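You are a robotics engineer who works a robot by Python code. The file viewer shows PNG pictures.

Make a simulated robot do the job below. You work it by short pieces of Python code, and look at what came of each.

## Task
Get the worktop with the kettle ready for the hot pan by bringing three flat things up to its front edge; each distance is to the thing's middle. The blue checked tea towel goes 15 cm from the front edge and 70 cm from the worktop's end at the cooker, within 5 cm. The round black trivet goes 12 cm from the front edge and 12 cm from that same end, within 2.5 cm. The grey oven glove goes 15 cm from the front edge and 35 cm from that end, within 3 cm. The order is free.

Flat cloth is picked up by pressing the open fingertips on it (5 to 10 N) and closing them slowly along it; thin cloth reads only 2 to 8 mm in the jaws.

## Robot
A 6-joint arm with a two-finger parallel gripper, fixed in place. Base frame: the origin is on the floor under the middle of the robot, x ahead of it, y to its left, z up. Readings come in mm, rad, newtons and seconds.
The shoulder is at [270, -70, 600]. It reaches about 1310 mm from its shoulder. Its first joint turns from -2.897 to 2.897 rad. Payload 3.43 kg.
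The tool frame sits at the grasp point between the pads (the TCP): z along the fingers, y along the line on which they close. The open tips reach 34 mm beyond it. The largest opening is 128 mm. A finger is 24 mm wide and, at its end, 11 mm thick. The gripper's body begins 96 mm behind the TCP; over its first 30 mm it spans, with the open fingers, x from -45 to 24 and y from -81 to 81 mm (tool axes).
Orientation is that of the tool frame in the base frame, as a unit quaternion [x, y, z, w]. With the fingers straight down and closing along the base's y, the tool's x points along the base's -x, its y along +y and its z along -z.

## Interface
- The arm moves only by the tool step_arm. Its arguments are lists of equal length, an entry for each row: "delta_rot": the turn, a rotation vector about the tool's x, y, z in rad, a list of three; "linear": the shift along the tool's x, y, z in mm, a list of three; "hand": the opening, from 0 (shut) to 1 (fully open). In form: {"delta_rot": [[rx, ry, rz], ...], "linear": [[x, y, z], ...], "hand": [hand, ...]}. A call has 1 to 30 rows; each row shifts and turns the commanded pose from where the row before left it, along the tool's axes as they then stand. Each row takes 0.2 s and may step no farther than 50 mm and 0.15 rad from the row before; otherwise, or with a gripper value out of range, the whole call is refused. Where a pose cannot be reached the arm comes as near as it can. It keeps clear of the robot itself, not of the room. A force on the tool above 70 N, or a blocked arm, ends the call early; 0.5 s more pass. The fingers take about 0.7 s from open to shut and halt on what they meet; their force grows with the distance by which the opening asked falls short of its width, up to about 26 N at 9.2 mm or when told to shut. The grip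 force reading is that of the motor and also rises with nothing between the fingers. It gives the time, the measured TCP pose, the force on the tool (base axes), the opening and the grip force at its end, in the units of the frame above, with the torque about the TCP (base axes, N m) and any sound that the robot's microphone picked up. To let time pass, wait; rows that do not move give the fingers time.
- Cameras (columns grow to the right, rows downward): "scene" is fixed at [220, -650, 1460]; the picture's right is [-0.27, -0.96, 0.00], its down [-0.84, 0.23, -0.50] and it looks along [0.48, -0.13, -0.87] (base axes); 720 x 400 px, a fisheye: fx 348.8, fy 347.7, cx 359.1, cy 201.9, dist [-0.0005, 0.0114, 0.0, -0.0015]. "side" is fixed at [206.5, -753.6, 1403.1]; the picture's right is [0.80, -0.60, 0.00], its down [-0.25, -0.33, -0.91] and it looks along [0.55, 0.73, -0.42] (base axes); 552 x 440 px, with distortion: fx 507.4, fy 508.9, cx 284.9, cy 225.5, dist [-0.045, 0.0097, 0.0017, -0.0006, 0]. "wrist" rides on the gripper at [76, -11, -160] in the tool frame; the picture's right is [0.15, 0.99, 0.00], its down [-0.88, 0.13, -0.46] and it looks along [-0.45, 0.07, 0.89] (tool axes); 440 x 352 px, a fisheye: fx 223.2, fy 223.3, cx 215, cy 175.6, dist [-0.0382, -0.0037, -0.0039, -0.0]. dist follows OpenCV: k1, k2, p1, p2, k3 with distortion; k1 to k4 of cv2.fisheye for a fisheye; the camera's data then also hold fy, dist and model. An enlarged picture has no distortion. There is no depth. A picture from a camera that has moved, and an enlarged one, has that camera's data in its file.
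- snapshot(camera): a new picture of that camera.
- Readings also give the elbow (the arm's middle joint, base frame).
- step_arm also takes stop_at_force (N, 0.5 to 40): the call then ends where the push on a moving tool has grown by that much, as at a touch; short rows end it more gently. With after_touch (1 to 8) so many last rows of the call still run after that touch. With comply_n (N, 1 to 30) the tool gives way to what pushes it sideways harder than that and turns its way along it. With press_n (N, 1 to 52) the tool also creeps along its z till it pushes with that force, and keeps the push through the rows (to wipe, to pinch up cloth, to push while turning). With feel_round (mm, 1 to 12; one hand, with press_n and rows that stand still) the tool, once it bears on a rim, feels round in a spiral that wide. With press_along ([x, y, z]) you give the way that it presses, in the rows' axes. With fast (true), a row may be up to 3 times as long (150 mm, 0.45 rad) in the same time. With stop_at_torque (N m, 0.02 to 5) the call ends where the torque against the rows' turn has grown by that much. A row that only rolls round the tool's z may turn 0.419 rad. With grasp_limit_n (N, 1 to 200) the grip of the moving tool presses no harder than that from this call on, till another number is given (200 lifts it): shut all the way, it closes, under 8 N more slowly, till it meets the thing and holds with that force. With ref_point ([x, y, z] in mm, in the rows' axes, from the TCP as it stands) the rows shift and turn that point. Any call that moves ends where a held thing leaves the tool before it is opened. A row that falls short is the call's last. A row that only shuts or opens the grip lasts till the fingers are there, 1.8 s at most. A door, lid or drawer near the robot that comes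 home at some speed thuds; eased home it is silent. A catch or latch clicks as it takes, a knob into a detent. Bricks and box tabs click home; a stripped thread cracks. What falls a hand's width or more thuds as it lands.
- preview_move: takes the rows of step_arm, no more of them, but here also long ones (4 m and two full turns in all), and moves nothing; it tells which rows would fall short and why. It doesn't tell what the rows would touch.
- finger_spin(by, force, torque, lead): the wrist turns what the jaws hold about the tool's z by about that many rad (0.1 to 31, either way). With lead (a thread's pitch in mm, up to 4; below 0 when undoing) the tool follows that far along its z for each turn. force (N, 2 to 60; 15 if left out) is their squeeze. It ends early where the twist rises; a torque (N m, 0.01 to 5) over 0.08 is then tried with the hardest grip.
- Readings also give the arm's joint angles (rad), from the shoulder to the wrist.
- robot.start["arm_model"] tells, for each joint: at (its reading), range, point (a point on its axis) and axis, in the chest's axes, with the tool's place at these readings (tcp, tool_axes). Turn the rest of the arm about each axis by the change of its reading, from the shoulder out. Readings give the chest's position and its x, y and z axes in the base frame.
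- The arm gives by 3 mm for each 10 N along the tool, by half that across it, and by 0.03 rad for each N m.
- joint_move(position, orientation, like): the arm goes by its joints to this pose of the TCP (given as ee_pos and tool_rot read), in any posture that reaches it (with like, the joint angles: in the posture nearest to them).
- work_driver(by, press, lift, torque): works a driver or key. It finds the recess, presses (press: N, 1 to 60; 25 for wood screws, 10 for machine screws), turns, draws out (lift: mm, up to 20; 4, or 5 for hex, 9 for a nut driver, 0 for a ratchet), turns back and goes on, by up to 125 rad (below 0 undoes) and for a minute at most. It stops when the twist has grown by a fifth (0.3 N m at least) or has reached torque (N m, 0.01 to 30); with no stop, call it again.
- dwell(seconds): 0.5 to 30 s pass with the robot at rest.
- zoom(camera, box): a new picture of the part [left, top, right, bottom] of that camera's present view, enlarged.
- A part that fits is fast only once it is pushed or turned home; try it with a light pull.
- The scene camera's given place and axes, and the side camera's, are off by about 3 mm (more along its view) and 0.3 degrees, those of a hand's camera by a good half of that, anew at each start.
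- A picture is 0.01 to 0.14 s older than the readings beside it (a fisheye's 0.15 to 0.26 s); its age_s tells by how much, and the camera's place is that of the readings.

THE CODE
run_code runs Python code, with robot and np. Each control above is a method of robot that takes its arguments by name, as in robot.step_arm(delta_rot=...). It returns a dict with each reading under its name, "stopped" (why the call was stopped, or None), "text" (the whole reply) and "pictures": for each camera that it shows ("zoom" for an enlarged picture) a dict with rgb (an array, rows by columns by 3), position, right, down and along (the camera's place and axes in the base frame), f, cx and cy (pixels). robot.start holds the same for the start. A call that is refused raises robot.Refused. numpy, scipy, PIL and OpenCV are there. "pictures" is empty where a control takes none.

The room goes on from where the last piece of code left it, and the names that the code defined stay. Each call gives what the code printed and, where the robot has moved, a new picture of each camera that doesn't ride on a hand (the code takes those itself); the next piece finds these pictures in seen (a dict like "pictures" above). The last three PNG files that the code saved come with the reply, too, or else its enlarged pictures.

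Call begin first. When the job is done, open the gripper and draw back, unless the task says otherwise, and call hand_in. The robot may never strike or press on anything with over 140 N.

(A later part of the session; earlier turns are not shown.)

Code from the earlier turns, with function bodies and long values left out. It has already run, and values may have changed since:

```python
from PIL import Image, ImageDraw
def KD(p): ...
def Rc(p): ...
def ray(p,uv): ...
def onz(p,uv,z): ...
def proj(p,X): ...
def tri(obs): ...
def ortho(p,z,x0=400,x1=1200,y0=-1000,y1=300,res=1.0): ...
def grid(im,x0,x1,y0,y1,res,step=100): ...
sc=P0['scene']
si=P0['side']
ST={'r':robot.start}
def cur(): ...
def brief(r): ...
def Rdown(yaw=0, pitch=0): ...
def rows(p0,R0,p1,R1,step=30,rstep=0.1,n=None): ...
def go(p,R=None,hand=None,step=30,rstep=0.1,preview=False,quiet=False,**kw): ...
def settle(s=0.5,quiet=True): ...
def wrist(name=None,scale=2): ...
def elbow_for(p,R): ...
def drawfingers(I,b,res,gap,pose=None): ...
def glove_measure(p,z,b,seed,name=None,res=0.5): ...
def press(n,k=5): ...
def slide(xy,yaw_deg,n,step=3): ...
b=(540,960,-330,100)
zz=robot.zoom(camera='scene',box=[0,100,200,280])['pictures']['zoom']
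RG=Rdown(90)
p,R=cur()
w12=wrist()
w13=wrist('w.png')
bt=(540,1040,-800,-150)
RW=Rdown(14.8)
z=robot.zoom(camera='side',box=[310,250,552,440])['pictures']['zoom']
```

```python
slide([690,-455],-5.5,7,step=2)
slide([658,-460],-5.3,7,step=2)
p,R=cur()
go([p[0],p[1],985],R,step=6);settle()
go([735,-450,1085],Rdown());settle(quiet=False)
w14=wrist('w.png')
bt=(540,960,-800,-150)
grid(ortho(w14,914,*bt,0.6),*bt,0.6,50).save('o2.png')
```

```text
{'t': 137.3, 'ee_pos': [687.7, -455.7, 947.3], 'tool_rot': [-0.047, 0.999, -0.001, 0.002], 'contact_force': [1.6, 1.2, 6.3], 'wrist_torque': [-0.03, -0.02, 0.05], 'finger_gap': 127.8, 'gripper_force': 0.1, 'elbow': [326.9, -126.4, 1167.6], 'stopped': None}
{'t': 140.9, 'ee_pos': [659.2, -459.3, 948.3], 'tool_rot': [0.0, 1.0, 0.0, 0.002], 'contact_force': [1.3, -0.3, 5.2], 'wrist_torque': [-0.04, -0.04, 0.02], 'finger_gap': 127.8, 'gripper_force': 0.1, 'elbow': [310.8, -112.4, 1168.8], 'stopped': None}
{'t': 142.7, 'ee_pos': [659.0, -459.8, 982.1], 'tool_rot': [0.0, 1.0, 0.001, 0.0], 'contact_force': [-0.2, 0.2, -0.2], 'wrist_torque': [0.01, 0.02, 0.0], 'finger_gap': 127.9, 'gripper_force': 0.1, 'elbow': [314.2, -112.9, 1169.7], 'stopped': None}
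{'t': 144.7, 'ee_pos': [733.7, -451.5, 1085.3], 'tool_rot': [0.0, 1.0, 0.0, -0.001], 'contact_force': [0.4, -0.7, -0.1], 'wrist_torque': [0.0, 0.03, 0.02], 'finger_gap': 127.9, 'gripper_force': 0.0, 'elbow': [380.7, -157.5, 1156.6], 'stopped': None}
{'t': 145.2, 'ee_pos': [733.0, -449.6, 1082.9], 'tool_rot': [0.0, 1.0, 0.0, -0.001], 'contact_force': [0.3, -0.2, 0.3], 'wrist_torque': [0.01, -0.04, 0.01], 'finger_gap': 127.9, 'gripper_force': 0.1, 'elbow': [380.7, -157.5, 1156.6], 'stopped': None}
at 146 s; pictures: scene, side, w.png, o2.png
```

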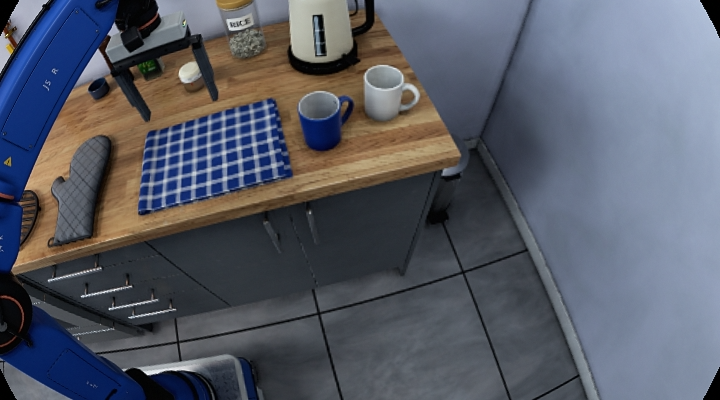

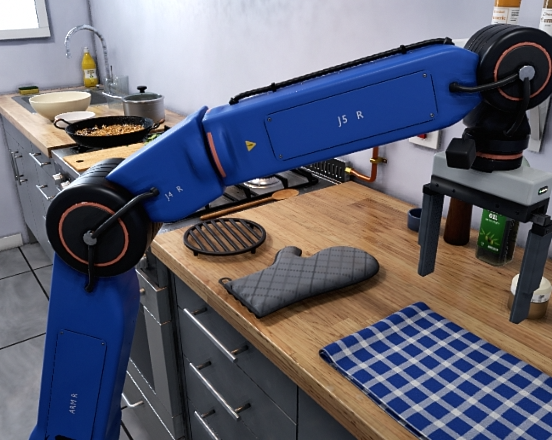

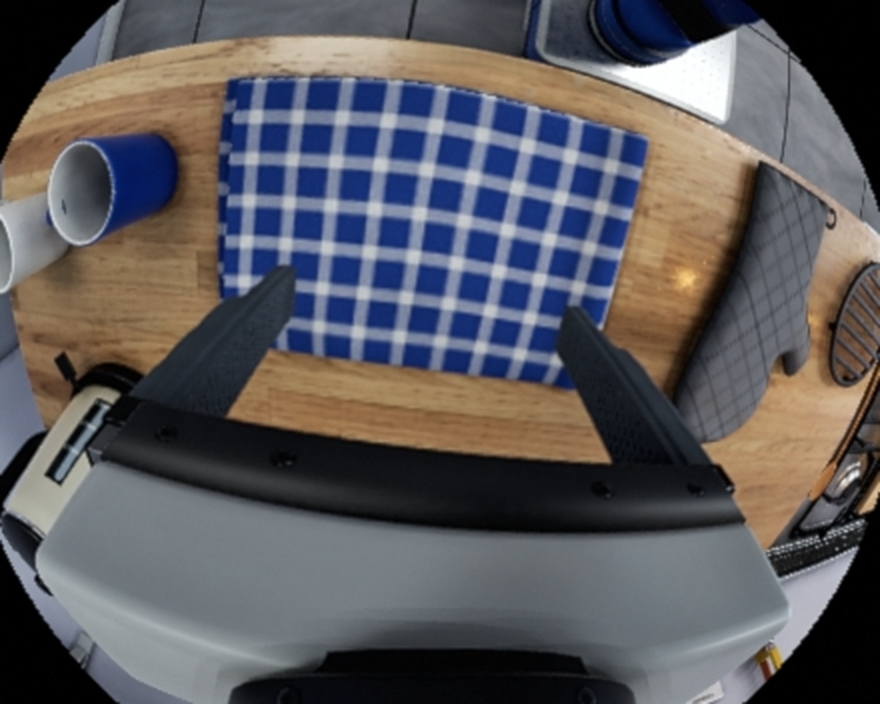

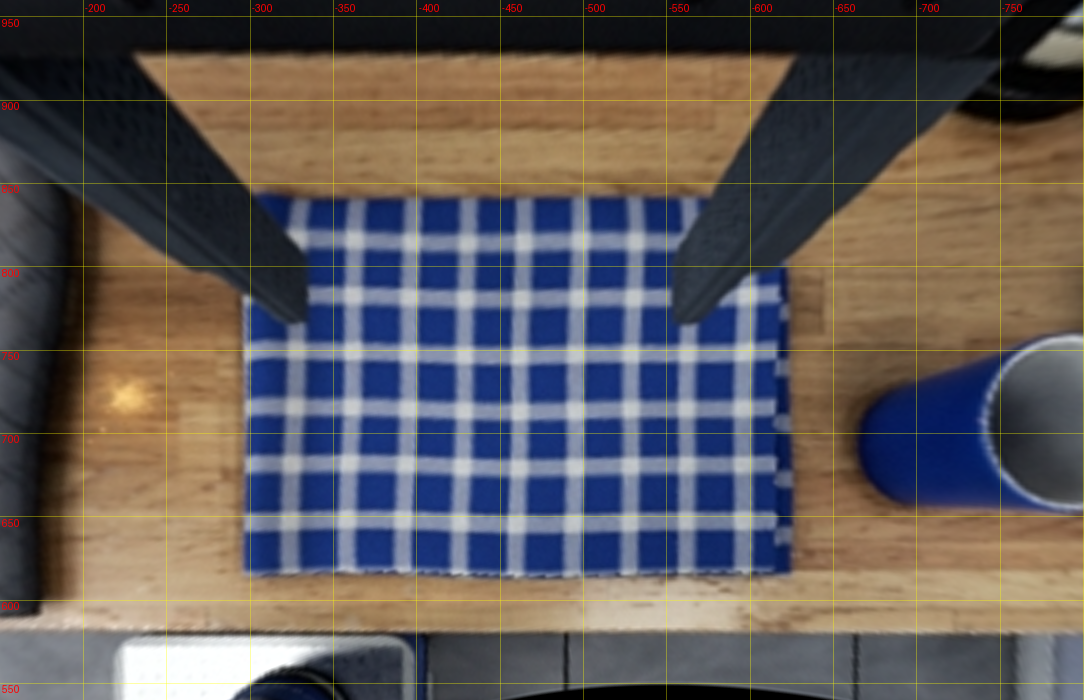

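```python
go([700,-100,1090],Rdown());settle()
go([640,150,1100],Rdown());settle()
go([490,320,1150],Rdown(),preview=True)
go([490,320,1150],Rdown());settle(1,quiet=False)
s2=robot.snapshot(camera='scene')['pictures']['scene'];i2=robot.snapshot(camera='side')['pictures']['side']
Image.fromarray(np.vstack([np.hstack([sc['rgb'][:300,:500],s2['rgb'][:300,:500]]),np.hstack([si['rgb'][:,52:],i2['rgb'][:,52:]])])).resize((1400,1036),Image.LANCZOS).save('cmp.png')
zf=robot.zoom(camera='scene',box=[0,60,310,280])['pictures']['zoom']
b=(500,1250,-800,330)
I=grid(ortho(zf,916,*b,1.0),*b,1.0);d=ImageDraw.Draw(I)
for (x,y,r_) in ((729.5,-459,50),(699.5,121,25),(729.5,-109,30)):
    u,v=b[3]-y,b[1]-x;d.ellipse([u-r_,v-r_,u+r_,v+r_],outline=(255,0,0),width=2)
I.save('o1.png')
```

```text
{'t': 148.5, 'ee_pos': [701.0, -101.3, 1090.9], 'tool_rot': [0.001, 1.0, -0.003, -0.001], 'contact_force': [-0.2, 0.3, 0.8], 'wrist_torque': [-0.03, -0.02, -0.01], 'finger_gap': 127.9, 'gripper_force': 0.0, 'elbow': [242.5, -68.9, 1174.8], 'stopped': None}
{'t': 151.5, 'ee_pos': [639.0, 154.0, 1097.4], 'tool_rot': [0.0, 1.0, -0.004, -0.001], 'contact_force': [0.4, 0.1, 0.3], 'wrist_torque': [0.02, 0.0, -0.01], 'finger_gap': 127.9, 'gripper_force': 0.1, 'elbow': [251.0, -84.9, 1174.5], 'stopped': None}
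every row is in reach
{'t': 154.2, 'ee_pos': [490.1, 319.8, 1151.1], 'tool_rot': [0.0, 1.0, -0.001, 0.001], 'contact_force': [-0.3, -0.2, 0.4], 'wrist_torque': [0.01, 0.02, 0.0], 'finger_gap': 127.9, 'gripper_force': 0.2, 'elbow': [279.2, -53.9, 1174.3], 'stopped': None}
{'t': 155.2, 'ee_pos': [490.1, 319.7, 1151.0], 'tool_rot': [0.001, 1.0, 0.0, 0.0], 'contact_force': [-0.5, -0.9, 0.5], 'wrist_torque': [0.04, -0.02, 0.02], 'finger_gap': 127.9, 'gripper_force': 0.0, 'elbow': [279.2, -53.9, 1174.3], 'stopped': None}
at 155 s; pictures: scene, side, cmp.png, o1.png
```

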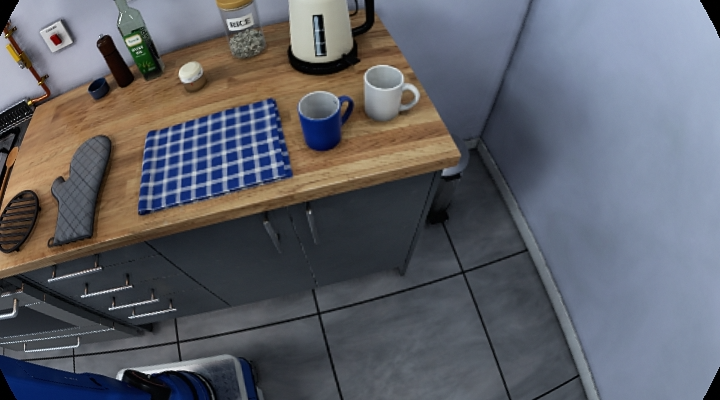

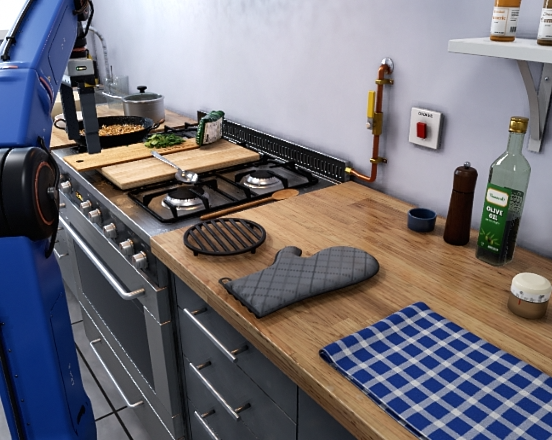

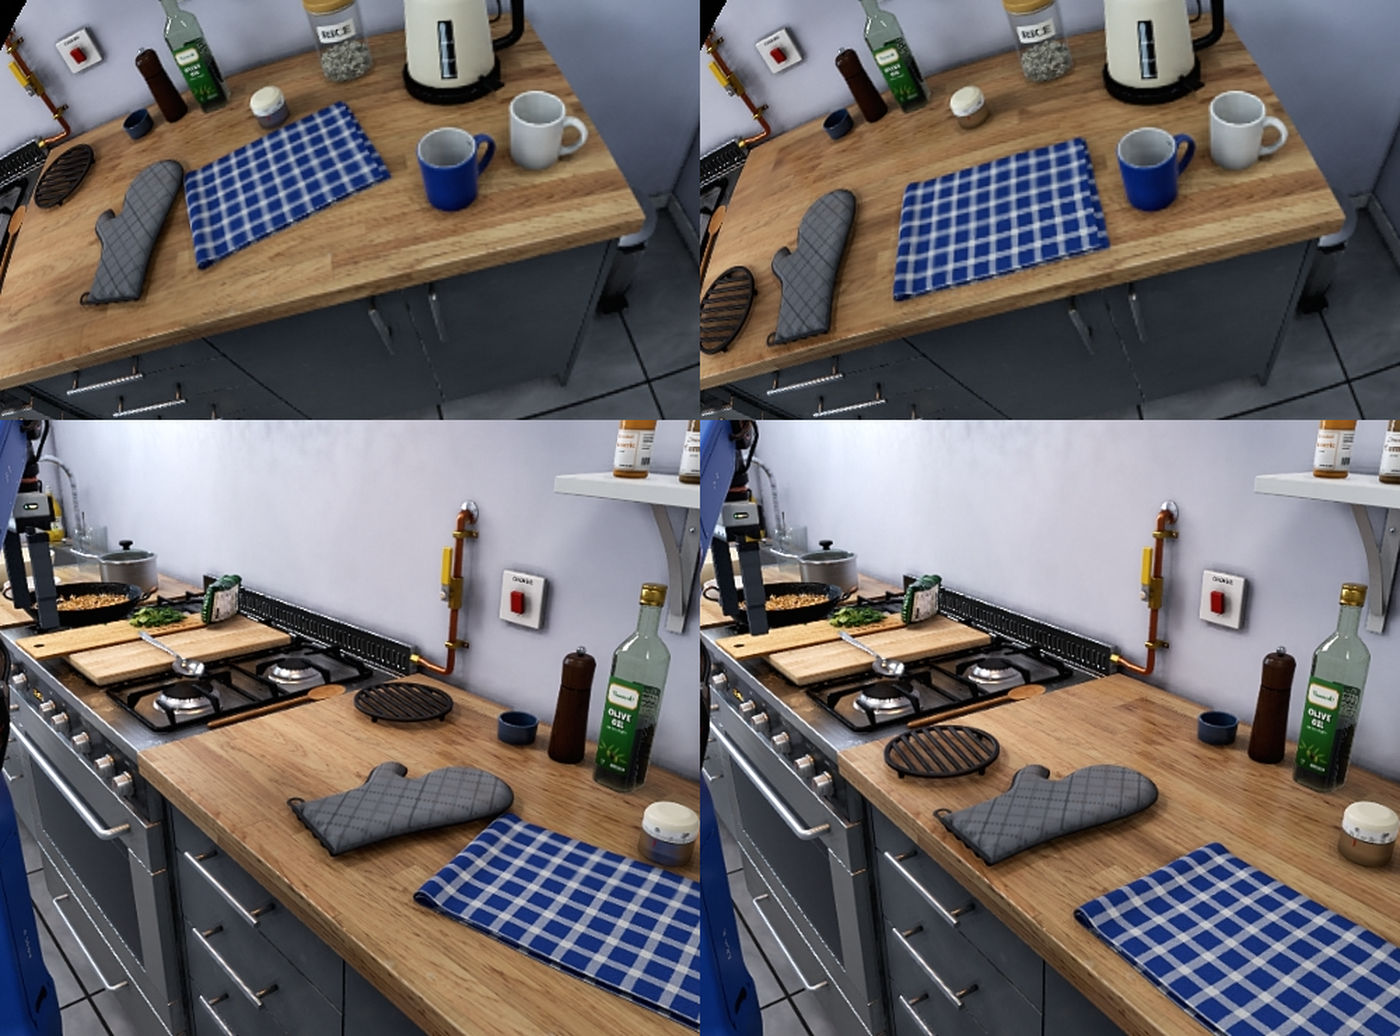

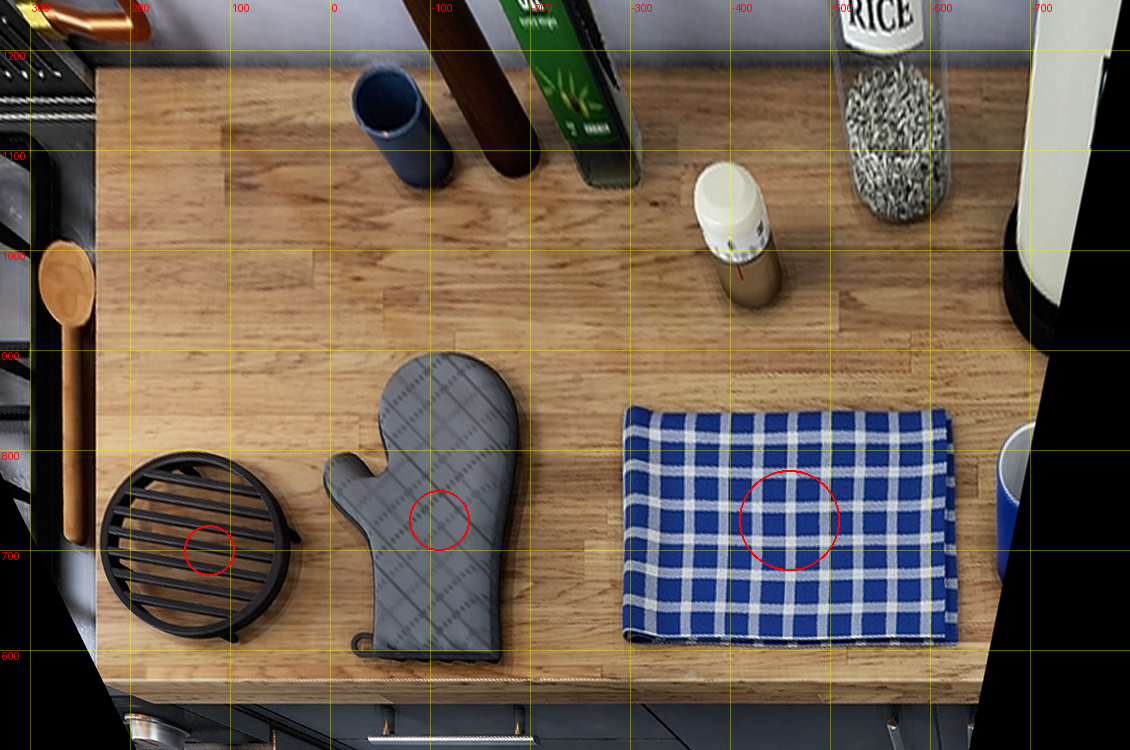

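Request:
hand_in()

```text
Handed in.
```

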